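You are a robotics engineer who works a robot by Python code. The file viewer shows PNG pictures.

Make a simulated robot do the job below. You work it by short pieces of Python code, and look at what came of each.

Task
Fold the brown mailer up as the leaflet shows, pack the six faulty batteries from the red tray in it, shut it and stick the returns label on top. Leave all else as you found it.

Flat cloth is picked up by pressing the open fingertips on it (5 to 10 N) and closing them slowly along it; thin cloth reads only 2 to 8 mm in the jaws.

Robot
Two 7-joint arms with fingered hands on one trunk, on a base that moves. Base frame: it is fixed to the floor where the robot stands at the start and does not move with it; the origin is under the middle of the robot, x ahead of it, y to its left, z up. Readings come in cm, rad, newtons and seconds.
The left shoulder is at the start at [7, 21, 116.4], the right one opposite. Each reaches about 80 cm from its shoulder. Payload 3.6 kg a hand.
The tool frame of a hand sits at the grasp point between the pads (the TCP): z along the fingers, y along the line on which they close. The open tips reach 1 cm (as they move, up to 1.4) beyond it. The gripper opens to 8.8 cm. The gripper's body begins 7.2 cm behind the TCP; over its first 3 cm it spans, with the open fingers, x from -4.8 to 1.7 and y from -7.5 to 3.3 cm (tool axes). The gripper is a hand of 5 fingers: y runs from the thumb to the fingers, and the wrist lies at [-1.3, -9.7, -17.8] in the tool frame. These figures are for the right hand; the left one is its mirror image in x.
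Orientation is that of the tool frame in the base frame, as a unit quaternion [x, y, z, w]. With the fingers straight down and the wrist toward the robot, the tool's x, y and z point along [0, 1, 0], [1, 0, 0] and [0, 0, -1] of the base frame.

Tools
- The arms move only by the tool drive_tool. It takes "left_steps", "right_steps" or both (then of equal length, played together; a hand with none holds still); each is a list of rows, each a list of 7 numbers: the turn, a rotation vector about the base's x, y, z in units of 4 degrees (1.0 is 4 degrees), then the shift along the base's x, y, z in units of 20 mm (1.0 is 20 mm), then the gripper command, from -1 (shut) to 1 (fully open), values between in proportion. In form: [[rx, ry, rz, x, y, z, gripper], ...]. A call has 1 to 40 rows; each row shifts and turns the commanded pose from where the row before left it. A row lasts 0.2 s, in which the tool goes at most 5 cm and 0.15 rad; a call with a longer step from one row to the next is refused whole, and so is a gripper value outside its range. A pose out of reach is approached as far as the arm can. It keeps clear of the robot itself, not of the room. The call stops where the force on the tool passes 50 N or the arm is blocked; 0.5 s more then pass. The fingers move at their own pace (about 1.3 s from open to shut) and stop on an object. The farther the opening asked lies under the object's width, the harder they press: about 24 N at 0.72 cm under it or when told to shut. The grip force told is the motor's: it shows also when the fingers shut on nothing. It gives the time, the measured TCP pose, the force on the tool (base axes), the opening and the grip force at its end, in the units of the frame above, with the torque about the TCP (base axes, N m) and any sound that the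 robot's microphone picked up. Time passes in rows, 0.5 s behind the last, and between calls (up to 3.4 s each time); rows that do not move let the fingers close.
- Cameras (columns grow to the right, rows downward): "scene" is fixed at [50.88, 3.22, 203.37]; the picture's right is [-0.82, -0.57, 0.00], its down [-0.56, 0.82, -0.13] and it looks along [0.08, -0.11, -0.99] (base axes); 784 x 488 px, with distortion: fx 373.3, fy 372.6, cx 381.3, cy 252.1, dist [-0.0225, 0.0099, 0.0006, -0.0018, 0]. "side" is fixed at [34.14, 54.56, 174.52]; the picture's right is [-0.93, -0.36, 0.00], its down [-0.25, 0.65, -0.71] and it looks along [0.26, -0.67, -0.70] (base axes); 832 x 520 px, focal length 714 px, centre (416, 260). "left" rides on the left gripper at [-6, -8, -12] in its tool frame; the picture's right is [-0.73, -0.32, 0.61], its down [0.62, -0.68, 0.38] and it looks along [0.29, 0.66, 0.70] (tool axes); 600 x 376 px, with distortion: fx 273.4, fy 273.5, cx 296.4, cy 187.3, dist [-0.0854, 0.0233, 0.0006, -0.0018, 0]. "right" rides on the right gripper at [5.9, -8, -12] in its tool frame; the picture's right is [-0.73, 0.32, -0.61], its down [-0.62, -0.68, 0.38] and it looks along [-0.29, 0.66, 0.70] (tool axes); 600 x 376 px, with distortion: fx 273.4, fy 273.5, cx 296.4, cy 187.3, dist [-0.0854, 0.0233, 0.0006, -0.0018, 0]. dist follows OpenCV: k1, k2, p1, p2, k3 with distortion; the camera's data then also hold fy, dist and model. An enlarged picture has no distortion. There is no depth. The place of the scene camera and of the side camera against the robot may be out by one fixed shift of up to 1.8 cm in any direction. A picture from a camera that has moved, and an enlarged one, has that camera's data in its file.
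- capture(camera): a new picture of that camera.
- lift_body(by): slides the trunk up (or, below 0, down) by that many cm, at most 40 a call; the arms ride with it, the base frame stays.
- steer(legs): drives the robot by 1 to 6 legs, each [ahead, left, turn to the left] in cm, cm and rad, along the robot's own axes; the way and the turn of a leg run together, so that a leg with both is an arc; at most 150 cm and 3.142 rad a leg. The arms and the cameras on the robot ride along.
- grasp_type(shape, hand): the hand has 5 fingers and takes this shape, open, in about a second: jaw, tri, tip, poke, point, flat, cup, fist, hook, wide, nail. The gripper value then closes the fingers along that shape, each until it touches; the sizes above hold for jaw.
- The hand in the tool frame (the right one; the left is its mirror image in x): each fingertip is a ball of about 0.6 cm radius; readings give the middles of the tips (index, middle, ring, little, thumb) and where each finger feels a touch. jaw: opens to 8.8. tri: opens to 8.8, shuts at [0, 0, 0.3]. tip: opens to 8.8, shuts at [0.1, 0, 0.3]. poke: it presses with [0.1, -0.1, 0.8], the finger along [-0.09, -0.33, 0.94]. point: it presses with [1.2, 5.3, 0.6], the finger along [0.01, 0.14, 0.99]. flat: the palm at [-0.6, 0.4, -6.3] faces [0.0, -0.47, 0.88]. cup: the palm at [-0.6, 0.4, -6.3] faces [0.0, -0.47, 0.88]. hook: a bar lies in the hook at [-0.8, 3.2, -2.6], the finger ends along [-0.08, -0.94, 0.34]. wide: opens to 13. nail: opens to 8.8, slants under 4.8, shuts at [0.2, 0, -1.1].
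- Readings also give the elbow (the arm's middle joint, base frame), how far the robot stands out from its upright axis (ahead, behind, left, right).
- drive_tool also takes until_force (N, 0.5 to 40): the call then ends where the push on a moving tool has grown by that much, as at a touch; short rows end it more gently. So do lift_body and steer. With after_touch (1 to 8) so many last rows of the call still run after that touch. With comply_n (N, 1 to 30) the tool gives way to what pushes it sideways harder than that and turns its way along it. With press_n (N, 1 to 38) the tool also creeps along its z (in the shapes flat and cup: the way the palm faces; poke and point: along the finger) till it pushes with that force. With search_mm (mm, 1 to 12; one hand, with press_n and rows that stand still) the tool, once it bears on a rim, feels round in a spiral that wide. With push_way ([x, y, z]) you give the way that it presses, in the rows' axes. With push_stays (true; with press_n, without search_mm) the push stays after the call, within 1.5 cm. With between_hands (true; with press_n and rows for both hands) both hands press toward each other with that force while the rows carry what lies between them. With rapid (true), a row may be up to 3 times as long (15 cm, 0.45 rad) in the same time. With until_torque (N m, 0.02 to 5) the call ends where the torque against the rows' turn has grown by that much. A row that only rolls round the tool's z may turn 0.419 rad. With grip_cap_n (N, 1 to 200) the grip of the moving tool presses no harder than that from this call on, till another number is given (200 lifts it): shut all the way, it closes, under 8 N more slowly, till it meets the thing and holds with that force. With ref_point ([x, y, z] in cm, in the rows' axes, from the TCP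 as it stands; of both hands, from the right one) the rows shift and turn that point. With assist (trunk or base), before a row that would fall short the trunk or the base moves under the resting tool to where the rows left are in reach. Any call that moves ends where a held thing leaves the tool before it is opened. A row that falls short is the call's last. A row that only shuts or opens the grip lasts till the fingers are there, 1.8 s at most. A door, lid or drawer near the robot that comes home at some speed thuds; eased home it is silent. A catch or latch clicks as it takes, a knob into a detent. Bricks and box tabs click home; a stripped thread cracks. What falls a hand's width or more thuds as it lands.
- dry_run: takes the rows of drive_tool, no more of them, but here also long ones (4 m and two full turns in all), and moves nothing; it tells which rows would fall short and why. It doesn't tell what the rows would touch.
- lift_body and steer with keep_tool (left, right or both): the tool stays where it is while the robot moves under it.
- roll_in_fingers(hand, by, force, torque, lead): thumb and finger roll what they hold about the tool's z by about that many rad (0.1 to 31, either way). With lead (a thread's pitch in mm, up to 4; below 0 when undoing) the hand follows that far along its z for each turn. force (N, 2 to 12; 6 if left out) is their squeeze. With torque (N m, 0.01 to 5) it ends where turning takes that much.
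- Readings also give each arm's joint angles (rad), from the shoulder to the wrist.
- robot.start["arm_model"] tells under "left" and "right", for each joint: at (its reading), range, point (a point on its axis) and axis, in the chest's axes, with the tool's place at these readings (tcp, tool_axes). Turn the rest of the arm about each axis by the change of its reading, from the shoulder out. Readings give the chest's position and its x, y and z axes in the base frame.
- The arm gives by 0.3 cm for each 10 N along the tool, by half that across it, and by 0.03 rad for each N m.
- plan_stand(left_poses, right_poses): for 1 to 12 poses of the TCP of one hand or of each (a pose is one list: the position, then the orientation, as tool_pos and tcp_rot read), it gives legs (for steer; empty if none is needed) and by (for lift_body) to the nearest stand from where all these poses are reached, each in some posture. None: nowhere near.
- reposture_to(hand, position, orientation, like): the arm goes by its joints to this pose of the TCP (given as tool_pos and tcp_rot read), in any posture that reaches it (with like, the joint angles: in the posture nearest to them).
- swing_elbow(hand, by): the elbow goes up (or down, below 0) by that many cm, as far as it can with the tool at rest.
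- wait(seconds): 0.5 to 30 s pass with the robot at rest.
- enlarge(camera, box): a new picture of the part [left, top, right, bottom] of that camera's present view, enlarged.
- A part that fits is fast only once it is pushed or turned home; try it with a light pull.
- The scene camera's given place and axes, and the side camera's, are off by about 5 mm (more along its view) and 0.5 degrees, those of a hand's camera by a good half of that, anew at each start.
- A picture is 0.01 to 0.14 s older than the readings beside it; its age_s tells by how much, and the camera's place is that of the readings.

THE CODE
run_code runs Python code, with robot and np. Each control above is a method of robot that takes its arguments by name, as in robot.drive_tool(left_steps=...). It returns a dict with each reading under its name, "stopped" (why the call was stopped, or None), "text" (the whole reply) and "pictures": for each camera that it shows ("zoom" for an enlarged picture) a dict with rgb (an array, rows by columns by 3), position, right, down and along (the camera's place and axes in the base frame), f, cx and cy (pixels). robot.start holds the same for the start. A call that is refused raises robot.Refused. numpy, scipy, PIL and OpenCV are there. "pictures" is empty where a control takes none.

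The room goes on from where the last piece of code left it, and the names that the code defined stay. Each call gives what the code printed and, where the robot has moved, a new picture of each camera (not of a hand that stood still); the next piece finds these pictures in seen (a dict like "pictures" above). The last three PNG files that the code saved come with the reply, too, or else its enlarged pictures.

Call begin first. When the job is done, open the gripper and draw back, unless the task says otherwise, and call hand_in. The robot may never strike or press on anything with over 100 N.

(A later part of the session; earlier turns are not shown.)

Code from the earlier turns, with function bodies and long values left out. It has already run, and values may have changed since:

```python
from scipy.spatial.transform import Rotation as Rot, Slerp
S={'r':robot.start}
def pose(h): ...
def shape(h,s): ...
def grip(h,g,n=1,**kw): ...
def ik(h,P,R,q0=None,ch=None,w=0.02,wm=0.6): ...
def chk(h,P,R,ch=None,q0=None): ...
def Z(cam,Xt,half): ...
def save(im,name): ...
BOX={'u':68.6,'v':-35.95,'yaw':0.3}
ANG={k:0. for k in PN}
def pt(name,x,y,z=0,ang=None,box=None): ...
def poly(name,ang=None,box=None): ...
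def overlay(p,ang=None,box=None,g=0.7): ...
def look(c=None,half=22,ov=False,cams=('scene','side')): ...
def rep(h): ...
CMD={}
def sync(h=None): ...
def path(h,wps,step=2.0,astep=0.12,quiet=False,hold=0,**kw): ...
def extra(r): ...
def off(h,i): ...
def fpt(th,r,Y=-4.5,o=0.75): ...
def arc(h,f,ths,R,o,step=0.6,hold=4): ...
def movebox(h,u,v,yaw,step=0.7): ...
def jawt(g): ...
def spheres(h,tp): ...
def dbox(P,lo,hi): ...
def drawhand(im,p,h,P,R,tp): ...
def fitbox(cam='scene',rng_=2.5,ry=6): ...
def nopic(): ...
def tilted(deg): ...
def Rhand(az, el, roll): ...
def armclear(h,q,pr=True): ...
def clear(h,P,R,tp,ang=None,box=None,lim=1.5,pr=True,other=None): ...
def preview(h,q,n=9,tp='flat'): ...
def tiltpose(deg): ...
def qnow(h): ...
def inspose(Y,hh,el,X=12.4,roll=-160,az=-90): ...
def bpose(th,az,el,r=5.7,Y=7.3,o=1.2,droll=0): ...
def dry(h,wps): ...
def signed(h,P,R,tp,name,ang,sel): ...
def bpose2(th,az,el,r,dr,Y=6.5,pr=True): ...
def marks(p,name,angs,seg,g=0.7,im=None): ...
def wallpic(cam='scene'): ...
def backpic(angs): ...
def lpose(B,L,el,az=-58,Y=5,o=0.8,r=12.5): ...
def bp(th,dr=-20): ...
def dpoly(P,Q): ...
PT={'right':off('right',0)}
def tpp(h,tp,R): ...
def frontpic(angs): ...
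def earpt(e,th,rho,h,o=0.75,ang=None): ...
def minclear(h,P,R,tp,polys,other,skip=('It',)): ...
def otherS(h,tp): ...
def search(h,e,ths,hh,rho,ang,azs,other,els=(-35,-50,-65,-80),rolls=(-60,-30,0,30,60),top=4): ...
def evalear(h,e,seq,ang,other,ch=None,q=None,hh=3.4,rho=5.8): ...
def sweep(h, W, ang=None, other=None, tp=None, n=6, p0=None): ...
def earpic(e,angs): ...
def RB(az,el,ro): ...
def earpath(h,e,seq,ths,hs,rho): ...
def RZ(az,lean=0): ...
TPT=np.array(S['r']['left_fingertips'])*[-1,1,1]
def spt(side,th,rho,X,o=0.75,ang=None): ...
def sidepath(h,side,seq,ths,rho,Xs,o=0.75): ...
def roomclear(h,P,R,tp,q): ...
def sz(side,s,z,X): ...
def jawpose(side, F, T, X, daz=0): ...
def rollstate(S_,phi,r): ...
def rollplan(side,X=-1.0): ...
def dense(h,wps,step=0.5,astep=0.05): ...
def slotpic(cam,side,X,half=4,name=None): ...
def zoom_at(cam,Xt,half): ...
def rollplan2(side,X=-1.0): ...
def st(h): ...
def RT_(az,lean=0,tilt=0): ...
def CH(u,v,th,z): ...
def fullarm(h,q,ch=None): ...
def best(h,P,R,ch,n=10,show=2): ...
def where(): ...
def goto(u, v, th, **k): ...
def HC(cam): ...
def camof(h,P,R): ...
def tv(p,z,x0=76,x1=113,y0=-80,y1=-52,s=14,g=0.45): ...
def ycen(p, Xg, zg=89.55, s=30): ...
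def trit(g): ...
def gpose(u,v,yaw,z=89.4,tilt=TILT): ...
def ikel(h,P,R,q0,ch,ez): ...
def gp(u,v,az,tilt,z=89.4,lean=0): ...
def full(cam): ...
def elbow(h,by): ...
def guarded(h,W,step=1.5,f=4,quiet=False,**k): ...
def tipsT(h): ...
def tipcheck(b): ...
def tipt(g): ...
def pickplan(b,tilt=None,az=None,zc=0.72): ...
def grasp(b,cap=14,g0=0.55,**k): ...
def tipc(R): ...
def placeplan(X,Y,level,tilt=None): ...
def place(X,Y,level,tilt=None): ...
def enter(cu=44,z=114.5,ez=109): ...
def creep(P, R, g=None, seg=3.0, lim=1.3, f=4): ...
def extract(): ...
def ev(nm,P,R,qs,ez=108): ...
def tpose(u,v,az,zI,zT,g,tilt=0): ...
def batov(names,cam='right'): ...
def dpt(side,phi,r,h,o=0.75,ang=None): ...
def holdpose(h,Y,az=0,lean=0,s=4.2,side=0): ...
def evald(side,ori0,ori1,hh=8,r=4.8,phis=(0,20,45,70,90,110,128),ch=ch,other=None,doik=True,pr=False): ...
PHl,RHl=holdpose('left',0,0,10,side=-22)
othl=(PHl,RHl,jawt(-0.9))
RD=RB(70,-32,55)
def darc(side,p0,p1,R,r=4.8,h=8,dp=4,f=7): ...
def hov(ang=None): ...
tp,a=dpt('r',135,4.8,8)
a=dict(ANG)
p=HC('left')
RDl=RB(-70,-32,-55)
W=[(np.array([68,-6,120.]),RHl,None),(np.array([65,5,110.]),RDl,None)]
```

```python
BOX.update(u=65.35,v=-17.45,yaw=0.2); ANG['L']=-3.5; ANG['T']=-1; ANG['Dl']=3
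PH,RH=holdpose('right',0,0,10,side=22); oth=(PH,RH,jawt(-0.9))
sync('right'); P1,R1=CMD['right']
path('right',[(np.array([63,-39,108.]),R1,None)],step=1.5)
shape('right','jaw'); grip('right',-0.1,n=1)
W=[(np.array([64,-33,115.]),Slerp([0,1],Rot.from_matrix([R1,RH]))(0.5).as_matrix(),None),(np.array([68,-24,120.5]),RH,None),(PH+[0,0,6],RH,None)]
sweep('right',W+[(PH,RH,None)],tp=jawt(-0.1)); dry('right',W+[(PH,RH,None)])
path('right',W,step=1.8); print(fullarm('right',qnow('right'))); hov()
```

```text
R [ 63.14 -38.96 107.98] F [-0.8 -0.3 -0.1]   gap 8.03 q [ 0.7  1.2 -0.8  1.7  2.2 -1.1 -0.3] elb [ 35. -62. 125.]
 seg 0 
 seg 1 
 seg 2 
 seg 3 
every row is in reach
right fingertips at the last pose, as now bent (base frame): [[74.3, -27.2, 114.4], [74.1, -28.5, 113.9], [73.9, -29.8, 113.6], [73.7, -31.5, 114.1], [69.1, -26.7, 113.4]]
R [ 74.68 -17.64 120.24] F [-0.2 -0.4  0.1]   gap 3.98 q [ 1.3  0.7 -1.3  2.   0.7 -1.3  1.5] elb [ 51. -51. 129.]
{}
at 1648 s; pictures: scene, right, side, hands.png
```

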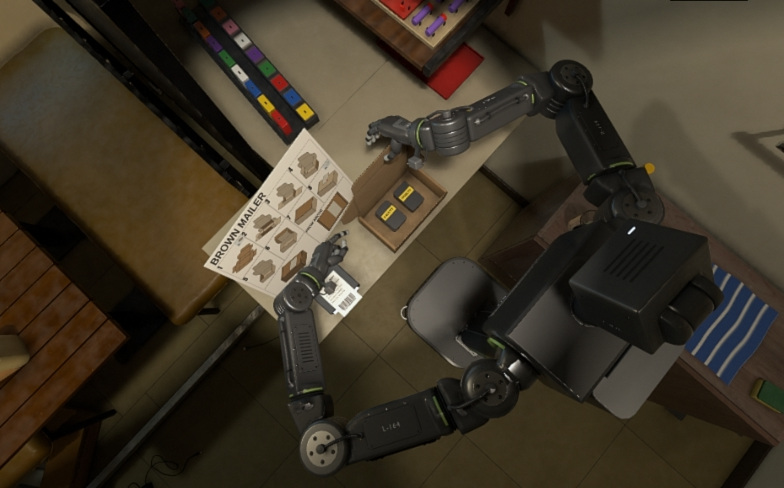

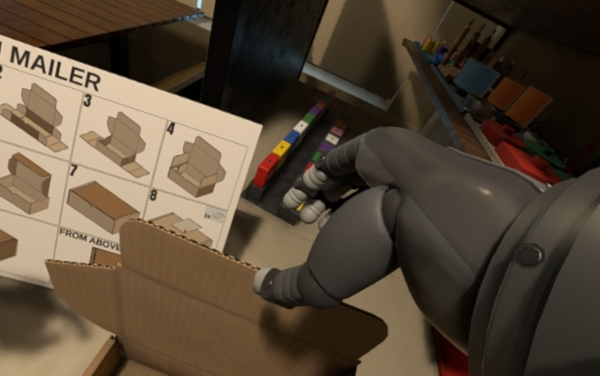

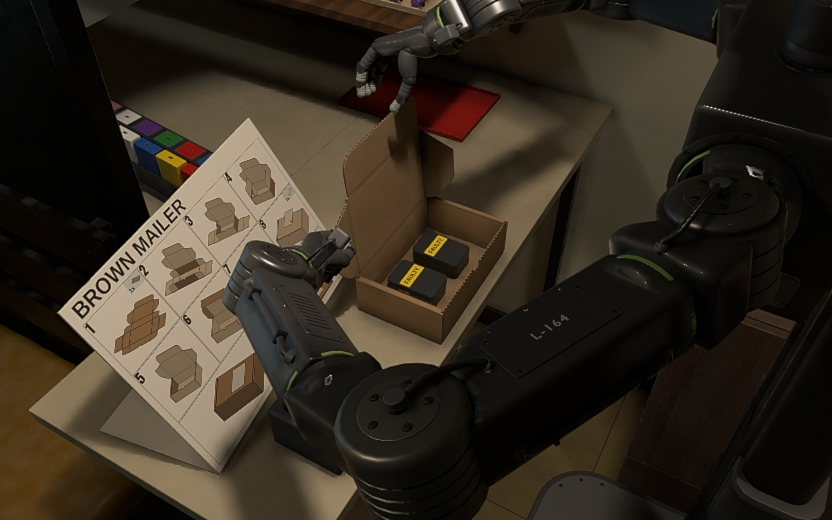

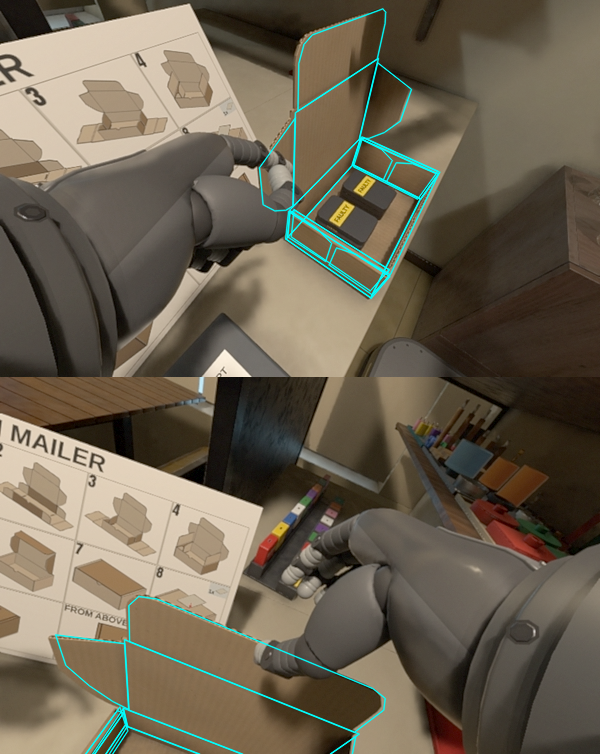

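```python
ok=guarded('right',[(PH,RH,None)],step=0.8,f=2.5)
if ok:
    grip('right',-0.7,n=3,grip_cap_n=10); grip('right',-1,n=4,grip_cap_n=10); rep('right'); print(S['r']['right_grip_force'])
    sync('left'); RDl=RB(-70,-32,-55)
    W=[tpp('left',dpt('l',0,9.5,8,o=-4)[0],RDl),tpp('left',dpt('l',0,9.0,8,o=1.7)[0],RDl),tpp('left',dpt('l',0,4.9,8,o=1.7)[0],RDl)]
    sweep('left',W,other=oth); dry('left',W)
    print([clear('left',w[0],w[1],TPT,pr=False)['leaf'] for w in W])
    path('left',W[:1],step=1.5); print(guarded('left',W[1:],step=1,f=2.5))
    hov()
```

```text
R [ 74.59 -17.51 114.12] F [ 0.  -1.1  0. ]   gap 3.98 q [ 1.2  0.7 -1.3  2.   0.6 -1.2  1.5] elb [ 50. -51. 126.]
R [ 74.62 -17.49 114.08] F [-0.6 -0.9  0.4]  mean [-0.29 -0.21  0.16]  touch IMRLT gap 0.11 q [ 1.2  0.7 -1.3  2.   0.6 -1.2  1.5] elb [ 50. -51. 126.]
9.7
 seg 0 
 seg 1 
 seg 2 Dl:0.6/Tt
every row is in reach
left fingertips at the last pose, as now bent (base frame): [[74.4, -11.7, 103.1], [73.4, -4.3, 105.5], [74.1, -3.2, 104.9], [74.7, -2.6, 104.4], [73.4, -9.0, 105.1]]
[(11.1, 'palm'), (6.1, 'palm'), (6.6, 'palm')]
L [ 65.69   6.55 103.07] F [-0.6  0.6  0.4]   gap 0.0 q [ 1.2  1.1 -1.6  1.6  2.4 -0.8 -0.4] elb [ 41.  33. 127.]
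L [ 71.49   6.02 102.55] F [0.2 0.1 0.6]   gap 0.0 q [ 1.2  0.9 -1.6  1.3  2.4 -0.9 -0.5] elb [ 45.  30. 126.]
L [ 71.42   1.99 102.49] F [0.6 0.2 1.1]   gap 0.0 q [ 1.2  0.9 -1.6  1.4  2.4 -0.8 -0.4] elb [ 46.  29. 126.]
True
at 1662 s; pictures: scene, right, left, side, hands.png
```

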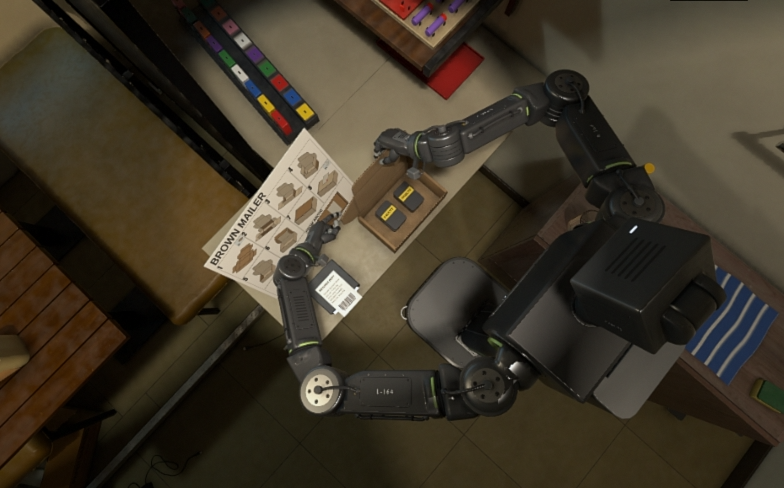

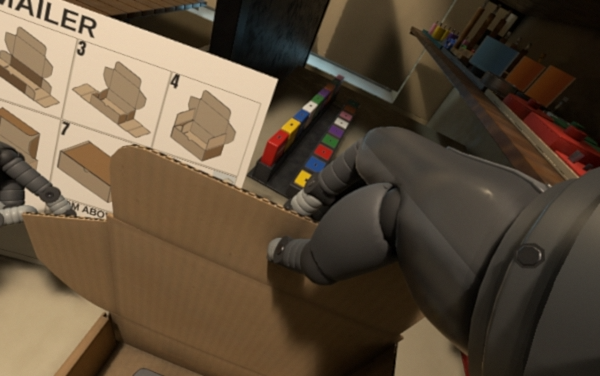

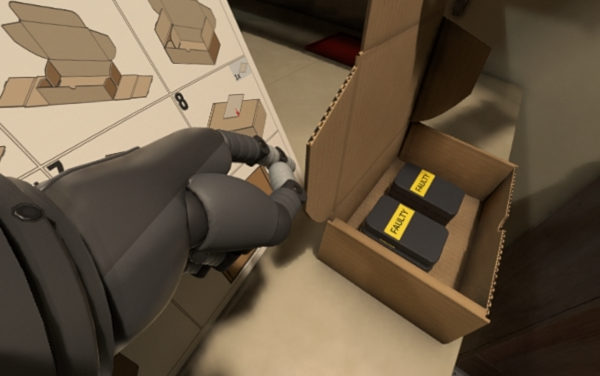

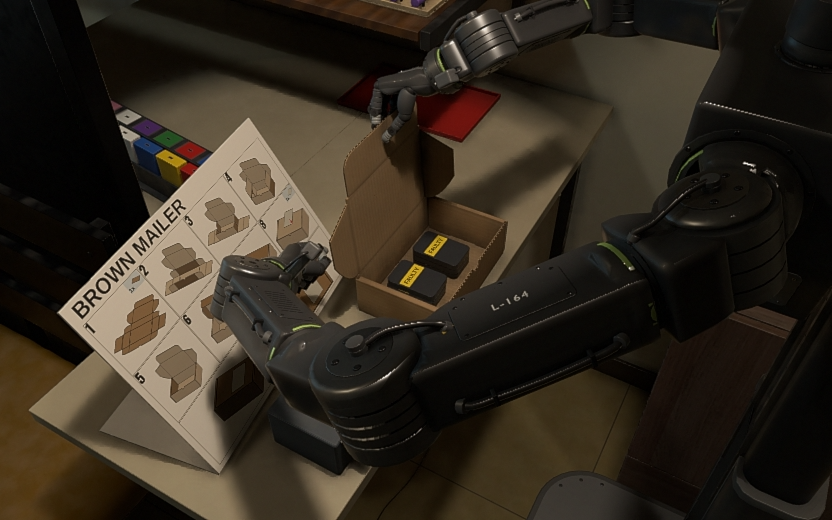

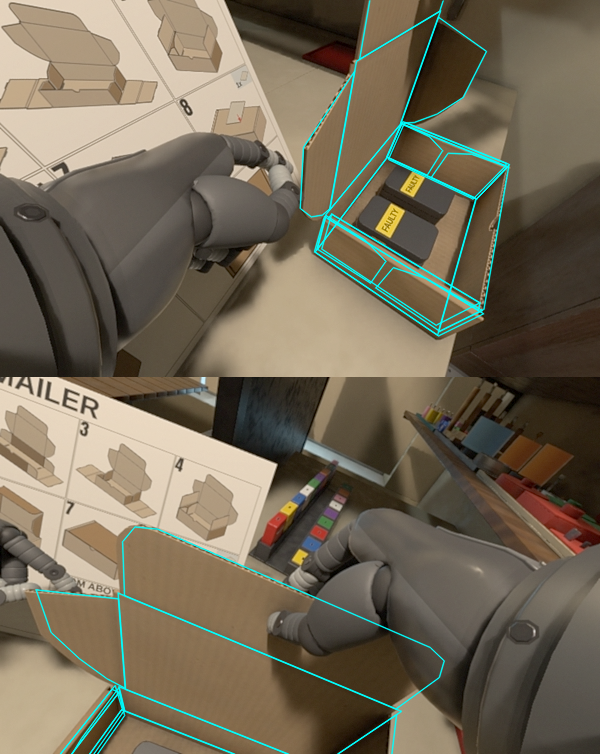

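```python
ok=darc('l',0,70,RDl)
a=dict(ANG); a['Dl']=70; save(overlay(HC('right'),a),'a.png')
if ok:
    print(darc('l',70,134,RDl))
    W=[tpp('left',dpt('l',p,4.8,8)[0],RDl) for p in (122,110,100,90)]+[tpp('left',dpt('l',85,5.5,8,o=3)[0],RDl)]
    path('left',W,step=0.6,hold=2)
    p=HC('right'); save(marks(p,'Dl',[70,80,90,100,110],('Dl',(28.57,10.8),(26.17,17))),'b.png')
    save(marks(Z('scene',pt('base',5,9,14),9),'Dl',[70,80,90,100,110],('Dl',(28.57,10.8),(26.17,17))),'c.png')
```

```text
L [ 65.57  -0.55 103.04] F [ 0.4  2.5 -0.8]  mean [ 1.17  1.79 -0.04]  touch I gap 8.08 q [ 1.2  1.  -1.7  1.7  2.3 -0.6 -0.3] elb [ 44.  31. 127.]
R [ 74.61 -17.47 114.08] F [-0.1 -0.3 -0.1]  mean [-0.8  -0.22  0.22]  touch IMRLT gap 0.07 q [ 1.2  0.7 -1.3  2.   0.6 -1.2  1.5] elb [ 51. -52. 126.]
L [ 65.79  -5.74 103.04] F [-2.7  1.5 -1.5]  mean [-1.3   2.   -0.11]  touch I gap 8.08 q [ 1.3  0.9 -1.8  1.7  2.2 -0.5 -0.1] elb [ 47.  29. 127.]
R [ 74.61 -17.56 114.09] F [ 0.3 -1.  -0.1]  mean [ 0.56 -1.65  0.09]  touch IMRLT gap 0.04 q [ 1.2  0.7 -1.3  2.   0.6 -1.2  1.5] elb [ 50. -52. 126.]
True
L [ 64.43   0.44 103.17] F [0.6 0.2 0.3]  mean [-0.03  0.28  0.5 ]  gap 8.08 q [ 1.2  1.  -1.7  1.7  2.3 -0.6 -0.3] elb [ 43.  32. 127.]
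at 1675 s; pictures: scene, left, side, a.png, b.png, c.png
```

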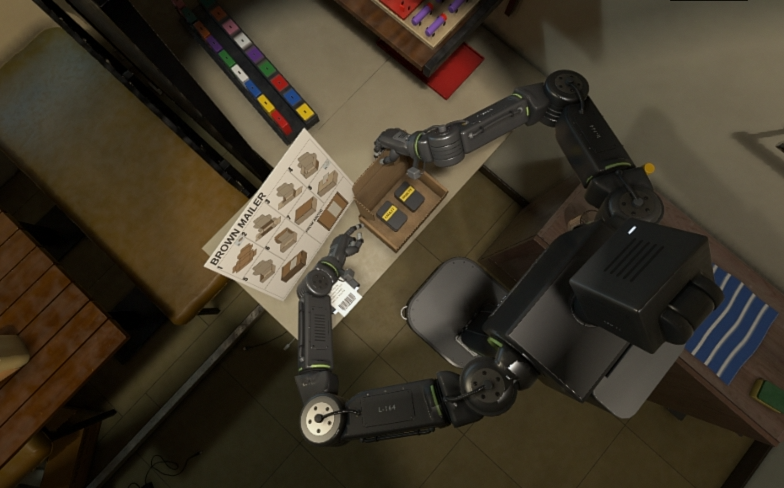

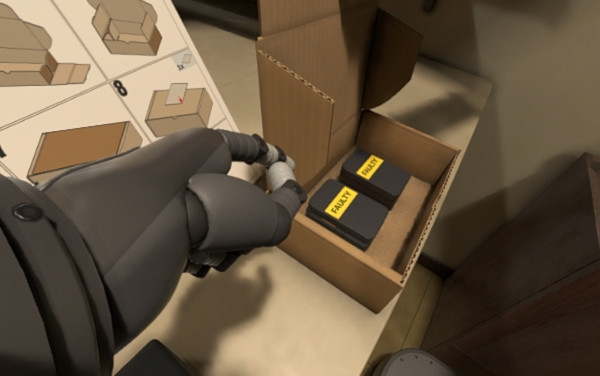

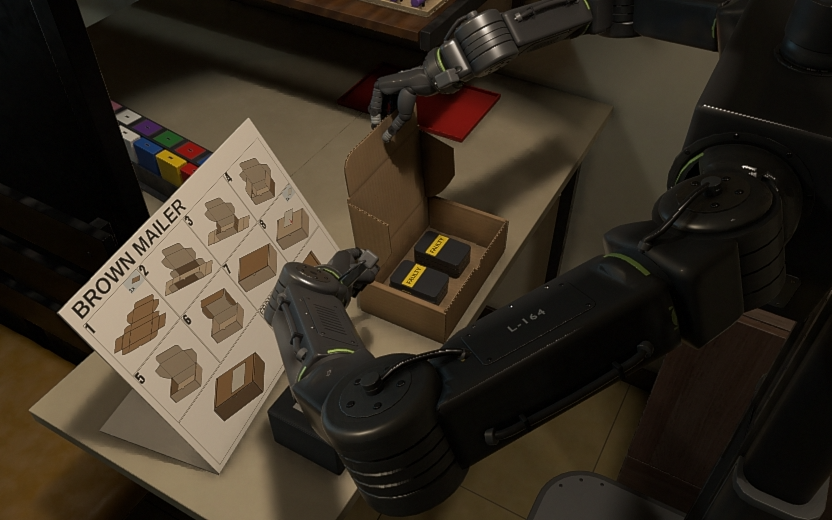

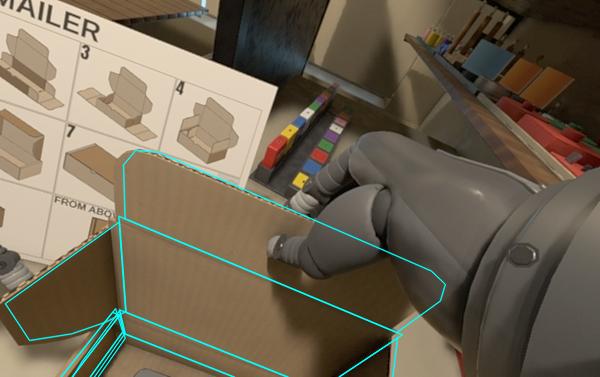

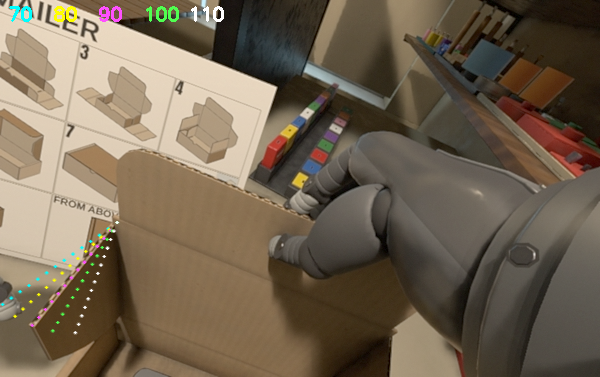

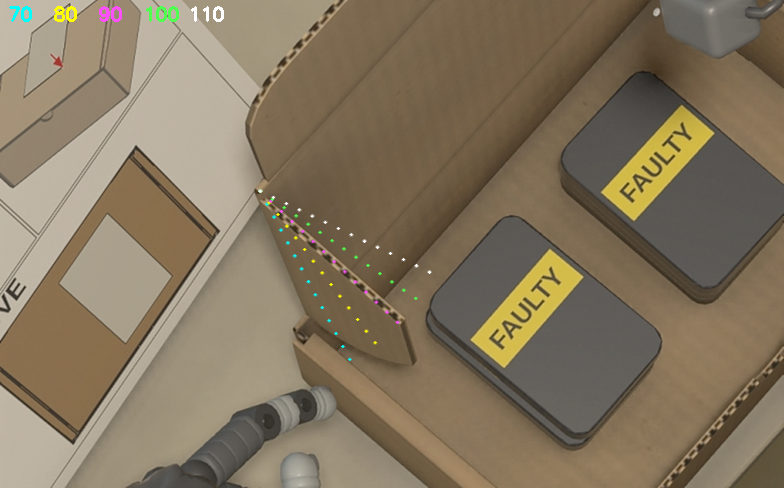

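```python
path('left',[tpp('left',dpt('l',90,4.8,8)[0],RDl)],step=0.8,quiet=True)
print(darc('l',90,138,RDl))
W=[tpp('left',dpt('l',p,4.8,8)[0],RDl) for p in (124,110,100,90)]+[tpp('left',dpt('l',85,5.5,8,o=3)[0],RDl)]
path('left',W,step=0.6,hold=2)
p=HC('right'); save(marks(p,'Dl',[70,80,90,100,110],('Dl',(28.57,10.8),(26.17,17))),'b.png')
save(marks(Z('scene',pt('base',5,9,14),9),'Dl',[70,80,90,100,110],('Dl',(28.57,10.8),(26.17,17))),'c.png')
```

```text
L [ 66.07  -6.02 103.06] F [-0.   2.6 -0.3]  mean [-1.1   2.47 -0.26]  touch I gap 8.08 q [ 1.3  0.9 -1.7  1.7  2.2 -0.5 -0.1] elb [ 46.  29. 127.]
R [ 74.71 -17.67 114.04] F [-0.1 -1.9  0. ]  mean [ 0.07 -2.38 -0.25]  touch IMRLT gap 0.04 q [ 1.2  0.7 -1.3  2.   0.6 -1.2  1.5] elb [ 50. -52. 126.]
True
L [ 64.61   0.54 103.08] F [ 1.  -0.3  0.2]  mean [0.02 0.17 0.12]  gap 0.0 q [ 1.2  1.  -1.7  1.7  2.3 -0.6 -0.3] elb [ 42.  32. 127.]
at 1683 s; pictures: scene, left, side, b.png, c.png
```

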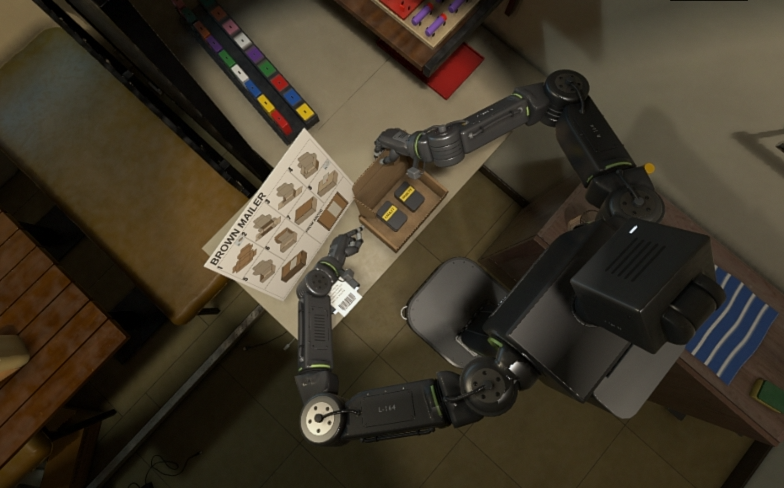

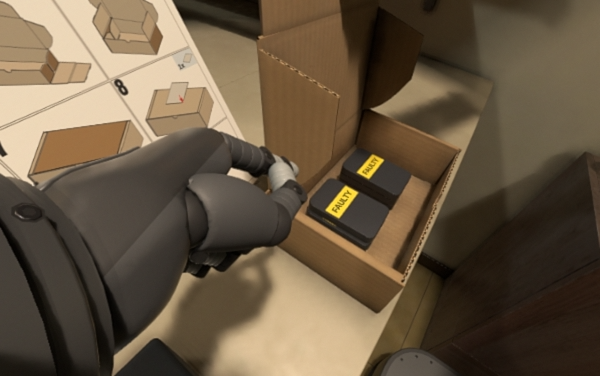

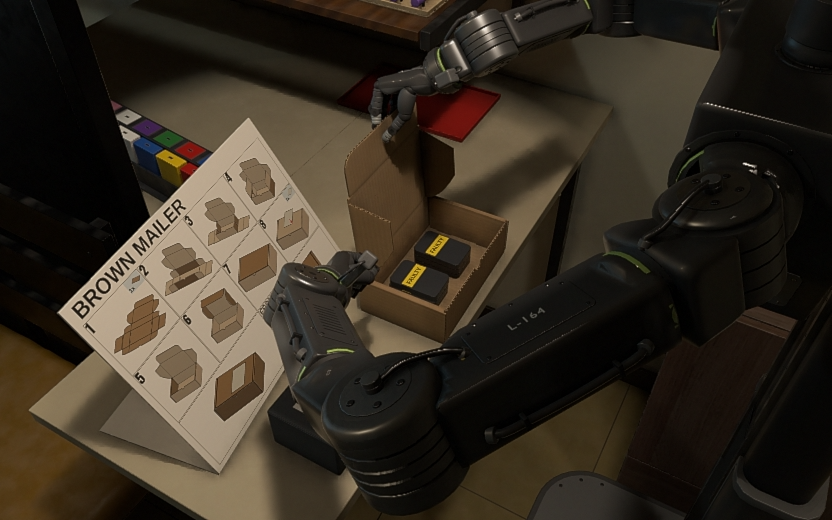

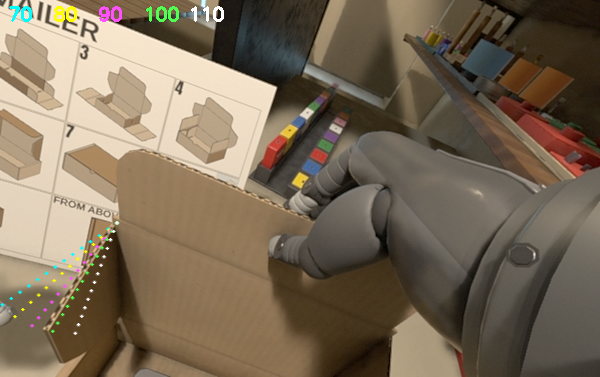

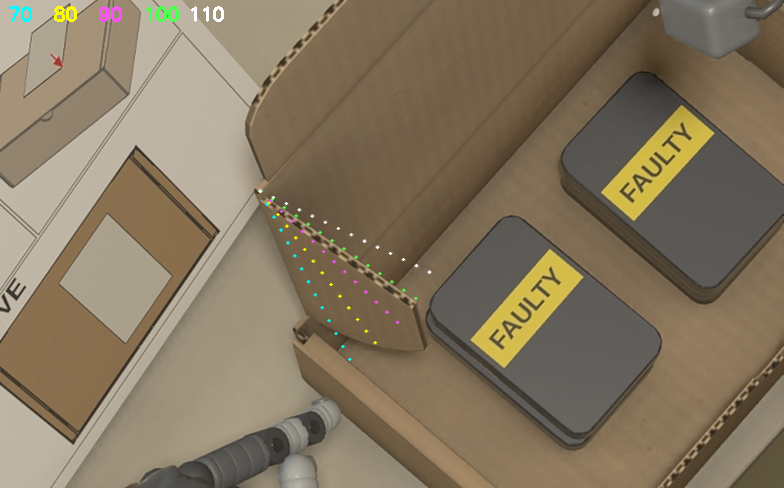

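```python
ANG['Dl']=98; BOX.update(u=65.35,v=-17.5,yaw=0.6)
t=tipsT('left'); P,R=pose('left'); print(((t-P)@R).round(2))
def lidpt(h,Y,o,ang=None): return pt('L',14.67+h,Y,o,ang)
def tkpt(th,r,Y,o=0.75,ang=None):
    a=dict(ANG if ang is None else ang); a['T']=th; return pt('T',29.17+r,Y,-o,a),a
res_=[]
for az in (-10,-25,-40):
  for el in (-5,15,30,45):
    for ro in (0,-45,-90,-130):
        R=RB(az,el,ro); tp=lidpt(12.3,2.0,0.75); P=tp-R@PT['left']; worst=(9,)
        nm,Q,rr=spheres('left',TPT); Q=P+Q@R.T; near=np.linalg.norm(Q-tp,axis=1)<2.6
        for th in (60,104):
            a=dict(ANG); a['T']=th; o=clear('left',P,R,TPT,a,pr=False)
            o['L']=(round((dpoly(Q,poly('L',a))-rr)[~near].min(),1),'x')
            k=min(o,key=lambda k:o[k][0])
            if o[k][0]<worst[0]: worst=(o[k][0],k,o[k][1],th)
        q,e,m=ik('left',P,R,None,None,w=0.005)
        res_.append((worst,az,el,ro,round(float(m.min()-e),2),q.round(1),fullarm('left',q)))
res_.sort(key=lambda x:-x[0][0])
for r_ in res_[:18]: print(*r_)
```

```text
[[-1.13  4.93  0.26]
 [ 0.78 -0.6  -4.85]
 [ 2.12 -0.79 -5.26]
 [ 3.11 -0.79 -5.62]
 [-1.54  2.62 -2.29]]
(1.2, 'T', 'Tt', 104) -10 15 -90 0.47 [ 0.4  0.4 -1.3  1.6  1.6  0.9  0.4] {'box': 2.2}
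(0.6, 'F', 'wrist', 60) -10 15 -130 0.48 [ 0.3  0.3 -1.2  1.5  1.4  0.9  1.2] {'box': 1.8}
(0.6, 'Sl', 'wrist', 60) -25 15 -90 0.82 [ 0.3  0.4 -1.   1.6  1.1  0.6  0.9] {'box': 0.7}
(0.2, 'F', 'wrist', 60) -25 15 -130 0.75 [ 0.3  0.3 -1.   1.5  1.   0.7  1.6] {'box': 0.3}
(0.2, 'Dl', 'palm', 60) -40 15 -130 0.3 [ 0.1  0.1 -0.4  1.5  2.6 -0.6 -0.2] {'box': 0.5}
(-0.2, 'T', 'T', 104) -10 -5 -90 0.4 [ 0.6  0.5 -1.4  1.9  2.3  1.   0. ] {}
(-0.2, 'T', 'I', 104) -10 15 -45 0.35 [ 0.6  0.5 -1.5  1.7  1.9  1.1 -0.5] {'box': 4.2}
(-0.2, 'T', 'T', 104) -25 -5 -90 0.58 [ 0.6  0.6 -1.3  1.9  2.3  0.6  0.1] {}
(-0.3, 'T', 'I', 104) -10 30 0 0.3 [ 0.4  0.3 -1.3  1.5  1.5  1.1 -1.1] {'box': 1.4}
(-0.5, 'T', 'T', 104) -10 -5 -130 0.45 [ 0.4  0.4 -1.3  1.8  2.1  1.   0.7] {}
(-0.6, 'T', 'T', 104) -25 -5 -130 0.65 [ 0.3  0.5 -1.   1.9  2.1  0.5  0.6] {}
(-0.7, 'T', 'I', 104) -10 -5 -45 0.3 [ 0.7  0.5 -1.4  2.   2.5  1.1 -0.8] {}
(-0.7, 'T', 'I', 104) -10 15 0 0.3 [ 0.5  0.4 -1.3  1.8  2.   1.1 -1.4] {}
(-0.7, 'T', 'M', 104) -25 -5 0 0.18 [ 1.   0.7 -1.7  2.   2.7  1.  -1.5] {}
(-0.8, 'T', 'R', 104) -25 15 0 0.61 [ 0.6  0.6 -1.3  1.8  1.9  0.8 -1.2] {}
(-0.8, 'T', 'T', 104) -40 -5 -130 0.3 [ 0.2  0.5 -0.8  1.8  2.6  0.   0.2] {}
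(-0.8, 'Dl', 'palm', 60) -40 15 -90 0.81 [ 0.5  0.6 -1.3  1.5  0.9  0.6  1.4] {'box': 2.6, 'disp': 2.5}
(-0.9, 'T', 'M', 104) -10 -5 0 0.4 [-0.  -0.  -0.6  2.  -0.6 -0.8  0.5] {}
at 1683 s; pictures: none, as the robot has not moved
```

```python
RSUP=RB(-15,0,-90)
def hsup(th): return float(np.interp(th,[0,50,104],[12.7,12.7,10.0]))
def suppose(th,o=0.75): return tpp('left',lidpt(hsup(th),2.0,o),RSUP)
for th in (0,50,75,104):
    a=dict(ANG); a['T']=th; w=suppose(th); print(th,end=''); clear('left',w[0],w[1],TPT,a,lim=2.5); q=chk('left',w[0],w[1]); print(fullarm('left',q))
res_=[]
for az in (20,45,70):
  for el in (-10,-25,-40):
    for ro in (0,30,60):
        R=RB(az,el,ro); worst=(9,); q=None; mm=9
        for th in (0,25,50,75,104):
            tp,a=tkpt(th,5.0,-2.5); P=tp-R@PT['right']; w=suppose(th)
            nm,Q,rr=spheres('right',TPT); Q=P+Q@R.T; near=np.linalg.norm(Q-tp,axis=1)<4.2; tipm=np.linalg.norm(Q-tp,axis=1)<0.3
            o=clear('right',P,R,TPT,a,pr=False,other=(w[0],w[1],TPT)); d=dpoly(Q,poly('T',a))-0.12-rr
            o['T']=(round(min(d[~near].min(),d[near&~tipm].min()+0.9),1),'x')
            k=min(o,key=lambda k:o[k][0])
            if o[k][0]<worst[0]: worst=(o[k][0],k,o[k][1],th)
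            q,e,m=ik('right',P,R,q,None,w=0.005); mm=min(mm,m.min()-e)
        res_.append((worst,az,el,ro,round(float(mm),2),q.round(1),fullarm('right',q)))
res_.sort(key=lambda x:-x[0][0])
for r_ in res_[:12]: print(*r_)
```

```text
0    L:0.0/It T:1.2/It Dl:2.2/I
left err 0.00 minmarg 0.60 j6 q [ 0.49  0.5  -1.28  1.84  2.12  0.82  0.08] elb [ 40.  19. 110.] wr [ 51.  -7. 105.]
{}
50    L:0.0/It T:1.2/It Dl:2.2/I
left err 0.00 minmarg 0.60 j6 q [ 0.49  0.5  -1.28  1.84  2.12  0.82  0.08] elb [ 40.  19. 110.] wr [ 51.  -7. 105.]
{}
75    L:0.0/It T:2.4/It Dl:2.2/I
left err 0.00 minmarg 0.62 j6 q [ 0.46  0.48 -1.27  1.8   2.07  0.8   0.12] elb [ 40.  19. 109.] wr [ 51.  -7. 104.]
{}
104    L:0.0/It T:2.4/T Dl:2.2/I
left err 0.00 minmarg 0.63 j6 q [ 0.45  0.47 -1.28  1.75  2.01  0.79  0.17] elb [ 39.  19. 109.] wr [ 51.  -7. 103.]
{}
(np.float64(0.7), 'T', 'x', 0) 20 -40 30 0.23 [ 1.2  0.9 -1.5  2.3  0.6 -1.1  1.7] {}
(np.float64(0.6), 'T', 'x', 0) 20 -40 0 0.25 [ 1.5  0.8 -1.8  2.3  0.7 -1.1  1.3] {}
(np.float64(0.6), 'T', 'x', 0) 70 -40 0 0.57 [ 1.6  0.9 -1.8  1.8  1.8 -0.7 -0.5] {}
(np.float64(0.4), 'T', 'x', 0) 20 -25 30 0.16 [ 0.8  0.9 -1.3  2.3  0.2 -1.   1.6] {}
(np.float64(0.4), 'T', 'x', 0) 20 -40 60 0.19 [ 1.   0.9 -1.3  2.3  0.5 -1.1  2.1] {}
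(np.float64(0.3), 'T', 'x', 0) 20 -25 0 0.16 [ 1.2  0.9 -1.7  2.3  0.2 -1.1  1.4] {}
(np.float64(0.3), 'T', 'x', 0) 20 -25 60 0.16 [ 0.5  0.9 -1.1  2.3  0.1 -0.9  2. ] {}
(np.float64(0.2), 'T', 'x', 0) 20 -10 0 0.17 [ 0.9  0.9 -1.5  2.3 -0.3 -1.   1.5] {}
(np.float64(0.2), 'T', 'x', 0) 20 -10 30 0.2 [ 0.7  1.  -1.3  2.3 -0.4 -0.8  1.9] {}
(np.float64(0.2), 'T', 'x', 25) 20 -10 60 0.23 [ 0.3  0.8 -0.9  2.2 -0.4 -0.6  2.2] {}
(np.float64(0.2), 'T', 'x', 0) 45 -40 0 0.4 [ 1.2  1.  -1.4  2.1  1.  -0.9  0.4] {}
(np.float64(0.1), 'T', 'x', 50) 45 -25 60 0.38 [ 0.8  1.1 -1.2  2.1  1.  -0.4  1.2] {}
at 1683 s; pictures: none, as the robot has not moved
```

```python
sync('left'); P1,R1=CMD['left']; w=suppose(0,o=1.3); sl=Slerp([0,1],Rot.from_matrix([R1,RSUP]))
W=[(np.array([60,0,107.]),R1,None),(np.array([60,-7,108.]),sl(0.6).as_matrix(),None),(w[0]+[-7,0,0],RSUP,None),w]
sweep('left',W,other=oth); dry('left',W)
q=qnow('left')
for x in dense('left',W,4,0.25):
    q,e,m=ik('left',x[0],x[1],q); print(x[0].round(0),q.round(1),round(e,2),fullarm('left',q))
```

```text
seg 0 
 seg 1 
 seg 2 
 seg 3 L:0.6/It
every row is in reach
left fingertips at the last pose, as now bent (base frame): [[69.6, -25.1, 107.9], [62.6, -22.5, 106.0], [62.3, -22.2, 104.7], [62.1, -21.9, 103.7], [66.5, -23.7, 108.3]]
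[ 62.   0. 105.] [ 1.2  1.1 -1.7  1.8  2.3 -0.6 -0.2] 0.0 {}
[ 60.   0. 107.] [ 1.3  1.2 -1.7  2.   2.2 -0.6 -0.1] 0.0 {}
[ 60.  -2. 107.] [ 1.2  1.2 -1.7  2.   2.3 -0.3 -0.1] 0.0 {}
[ 60.  -4. 108.] [ 1.   1.2 -1.6  2.1  2.3 -0.1 -0.1] 0.0 {}
[ 60.  -5. 108.] [ 0.7  1.2 -1.4  2.2  2.3  0.1 -0.1] 0.0 {}
[ 60.  -7. 108.] [ 0.6  1.1 -1.4  2.2  2.2  0.3  0. ] 0.0 {}
[ 60. -11. 108.] [ 0.5  1.  -1.4  2.2  2.2  0.6 -0. ] 0.0 {}
[ 61. -14. 107.] [ 0.4  0.8 -1.4  2.1  2.1  0.8 -0. ] 0.0 {}
[ 61. -18. 107.] [ 0.4  0.6 -1.4  2.   2.   1.   0. ] 0.0 {}
[ 65. -18. 107.] [ 0.4  0.5 -1.3  1.9  2.1  0.9  0.1] 0.0 {}
[ 68. -18. 107.] [ 0.5  0.5 -1.3  1.9  2.1  0.8  0.1] 0.0 {}
at 1684 s; pictures: scene, side
```

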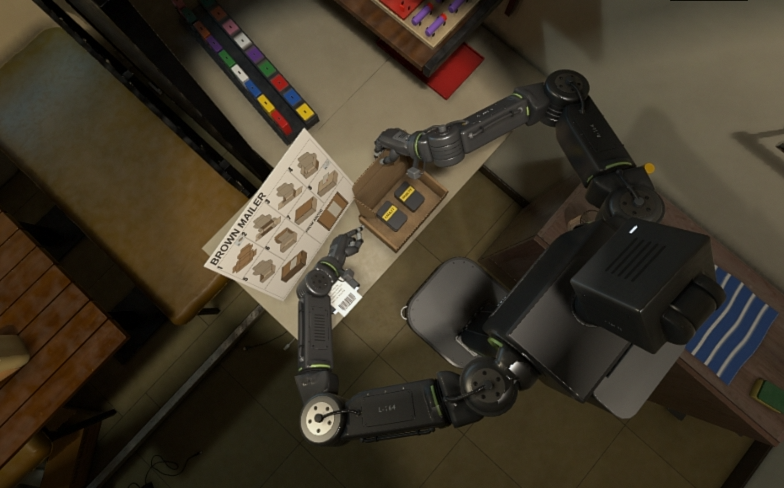

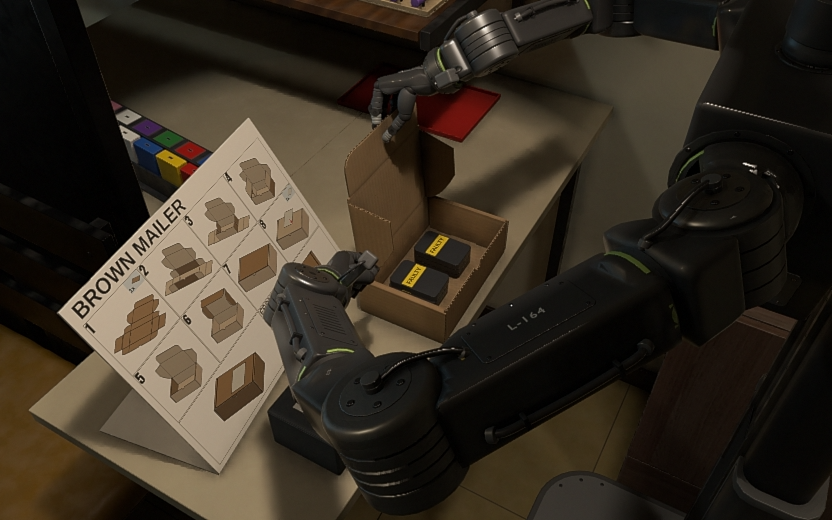

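```python
path('left',W[:3],step=1.5); print(fullarm('left',qnow('left')))
ok=guarded('left',W[3:],step=1,f=2.5)
grip('right',-0.7,n=3); grip('right',-0.1,n=4); sync('right')
guarded('right',[(PH+[0,-1,7],RH,None)],step=1.2,f=3)
shape('right','point')
hov(); look(pt('base',5,0,13),20,ov=True,cams=('side',))
```

```text
L [ 61.12 -18.11 106.81] F [ 0.5 -0.1  0.4]   gap 0.0 q [ 0.2  0.5 -1.2  2.   2.   0.8 -0.1] elb [ 32.  20. 107.]
{}
L [ 68.   -17.95 106.65] F [-0.  -1.2  0.1]   gap 0.0 q [ 0.3  0.5 -1.1  1.9  2.1  0.7 -0. ] elb [ 36.  18. 107.]
R [ 74.35 -18.5  121.27] F [-0.1 -0.2 -0.2]   gap 3.88 q [ 1.3  0.7 -1.3  2.   0.8 -1.3  1.5] elb [ 51. -52. 129.]
at 1701 s; pictures: scene, right, left, side, hands.png, side_z.png
```

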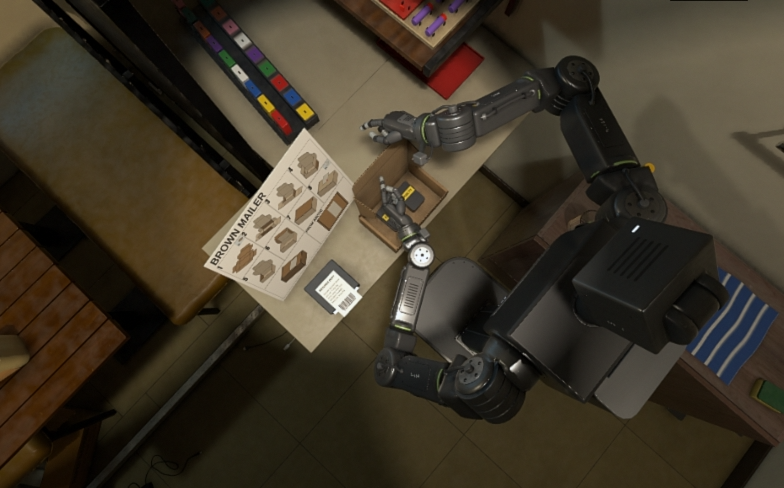

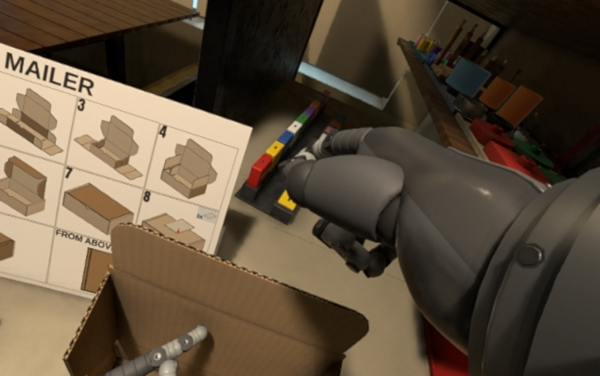

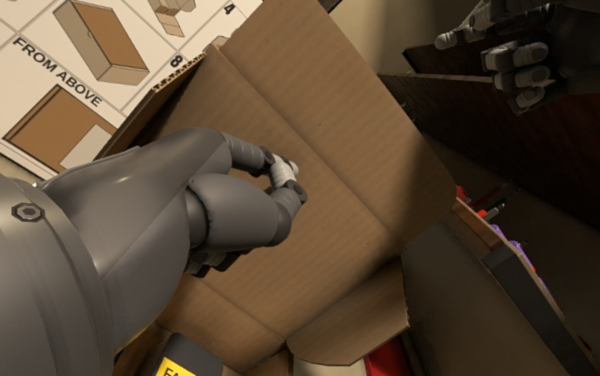

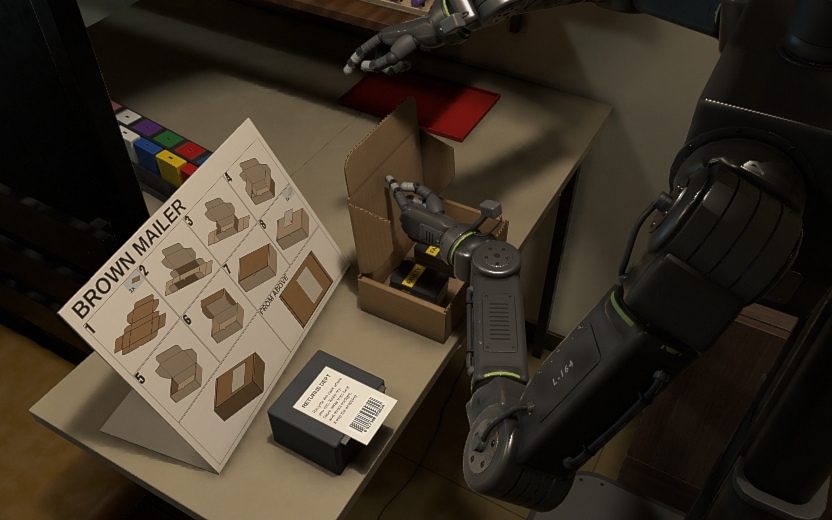

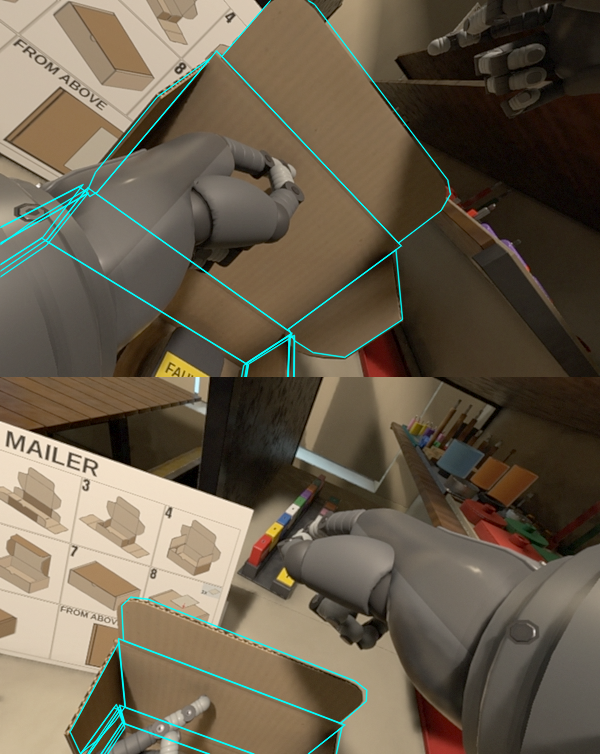

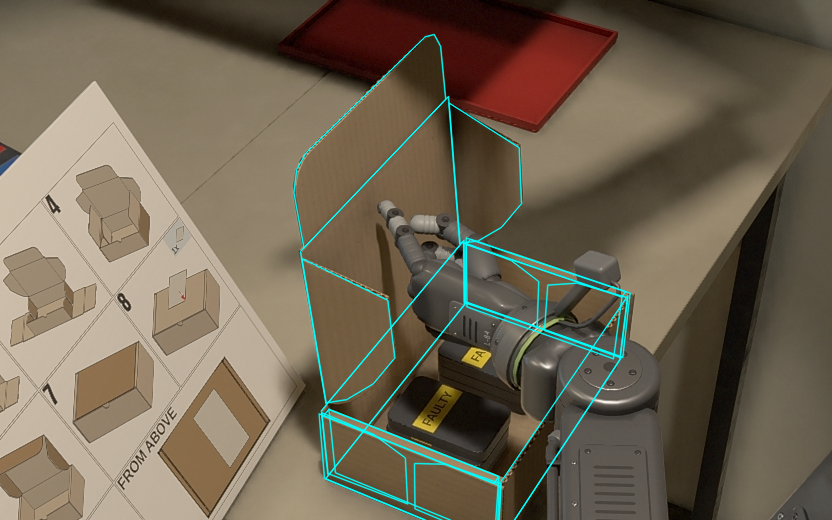

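```python
RTK=RB(65,-45,10); wl=(CMD['left'][0],CMD['left'][1],TPT)
sync('right')
tp=tkpt(0,5.0,-2.5,o=1.6)[0]
W=[tpp('right',tp+[0,0,7],RTK),tpp('right',tp,RTK)]
sweep('right',W,other=wl); dry('right',W)
path('right',W[:1],step=1.2); print(fullarm('right',qnow('right')))
ok=guarded('right',W[1:],step=0.8,f=2.5)
if ok:
    ANG['L']=-1.0
    W=[tpp('right',tkpt(th,5.0,-2.5)[0],RTK) for th in np.arange(-6,51,4)]
    path('right',W,step=1,until_force=7,hold=3); rep('left')
    a=dict(ANG); a['T']=50; hov(a); save(overlay(Z('side',pt('base',5,0,16),14),a),'b.png')
```

```text
seg 0 
 seg 1 T:-0.0/Tt
every row is in reach
right fingertips at the last pose, as now bent (base frame): [[72.8, -29.8, 114.5], [71.2, -35.8, 119.2], [72.0, -36.9, 119.3], [72.8, -37.6, 119.6], [71.1, -31.8, 116.9]]
R [ 74.27 -25.04 121.5 ] F [ 0.   0.  -2.4]   gap 0.0 q [ 1.4  0.7 -1.2  1.6  1.7 -1.3 -0.2] elb [ 51. -53. 132.]
{}
R [ 74.37 -25.03 114.4 ] F [-0.6 -0.4  0.1]   gap 0.0 q [ 1.3  0.7 -1.3  1.6  1.6 -1.1 -0.2] elb [ 50. -53. 129.]
R [ 68.67 -25.03 113.87] F [3.8 0.6 4.5]  mean [4.53 0.6  4.36]  touch I gap 0.0 q [ 1.3  0.9 -1.3  1.8  1.6 -1.1 -0.1] elb [ 47. -57. 129.]
L [ 67.85 -17.95 106.72] F [-6.7 -2.8 -1.5]  mean [-6.62 -1.05 -1.19]  touch I gap 8.04 q [ 0.3  0.5 -1.1  1.9  2.1  0.7 -0. ] elb [ 36.  18. 107.]
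at 1712 s; pictures: scene, right, left, side, hands.png, b.png
```

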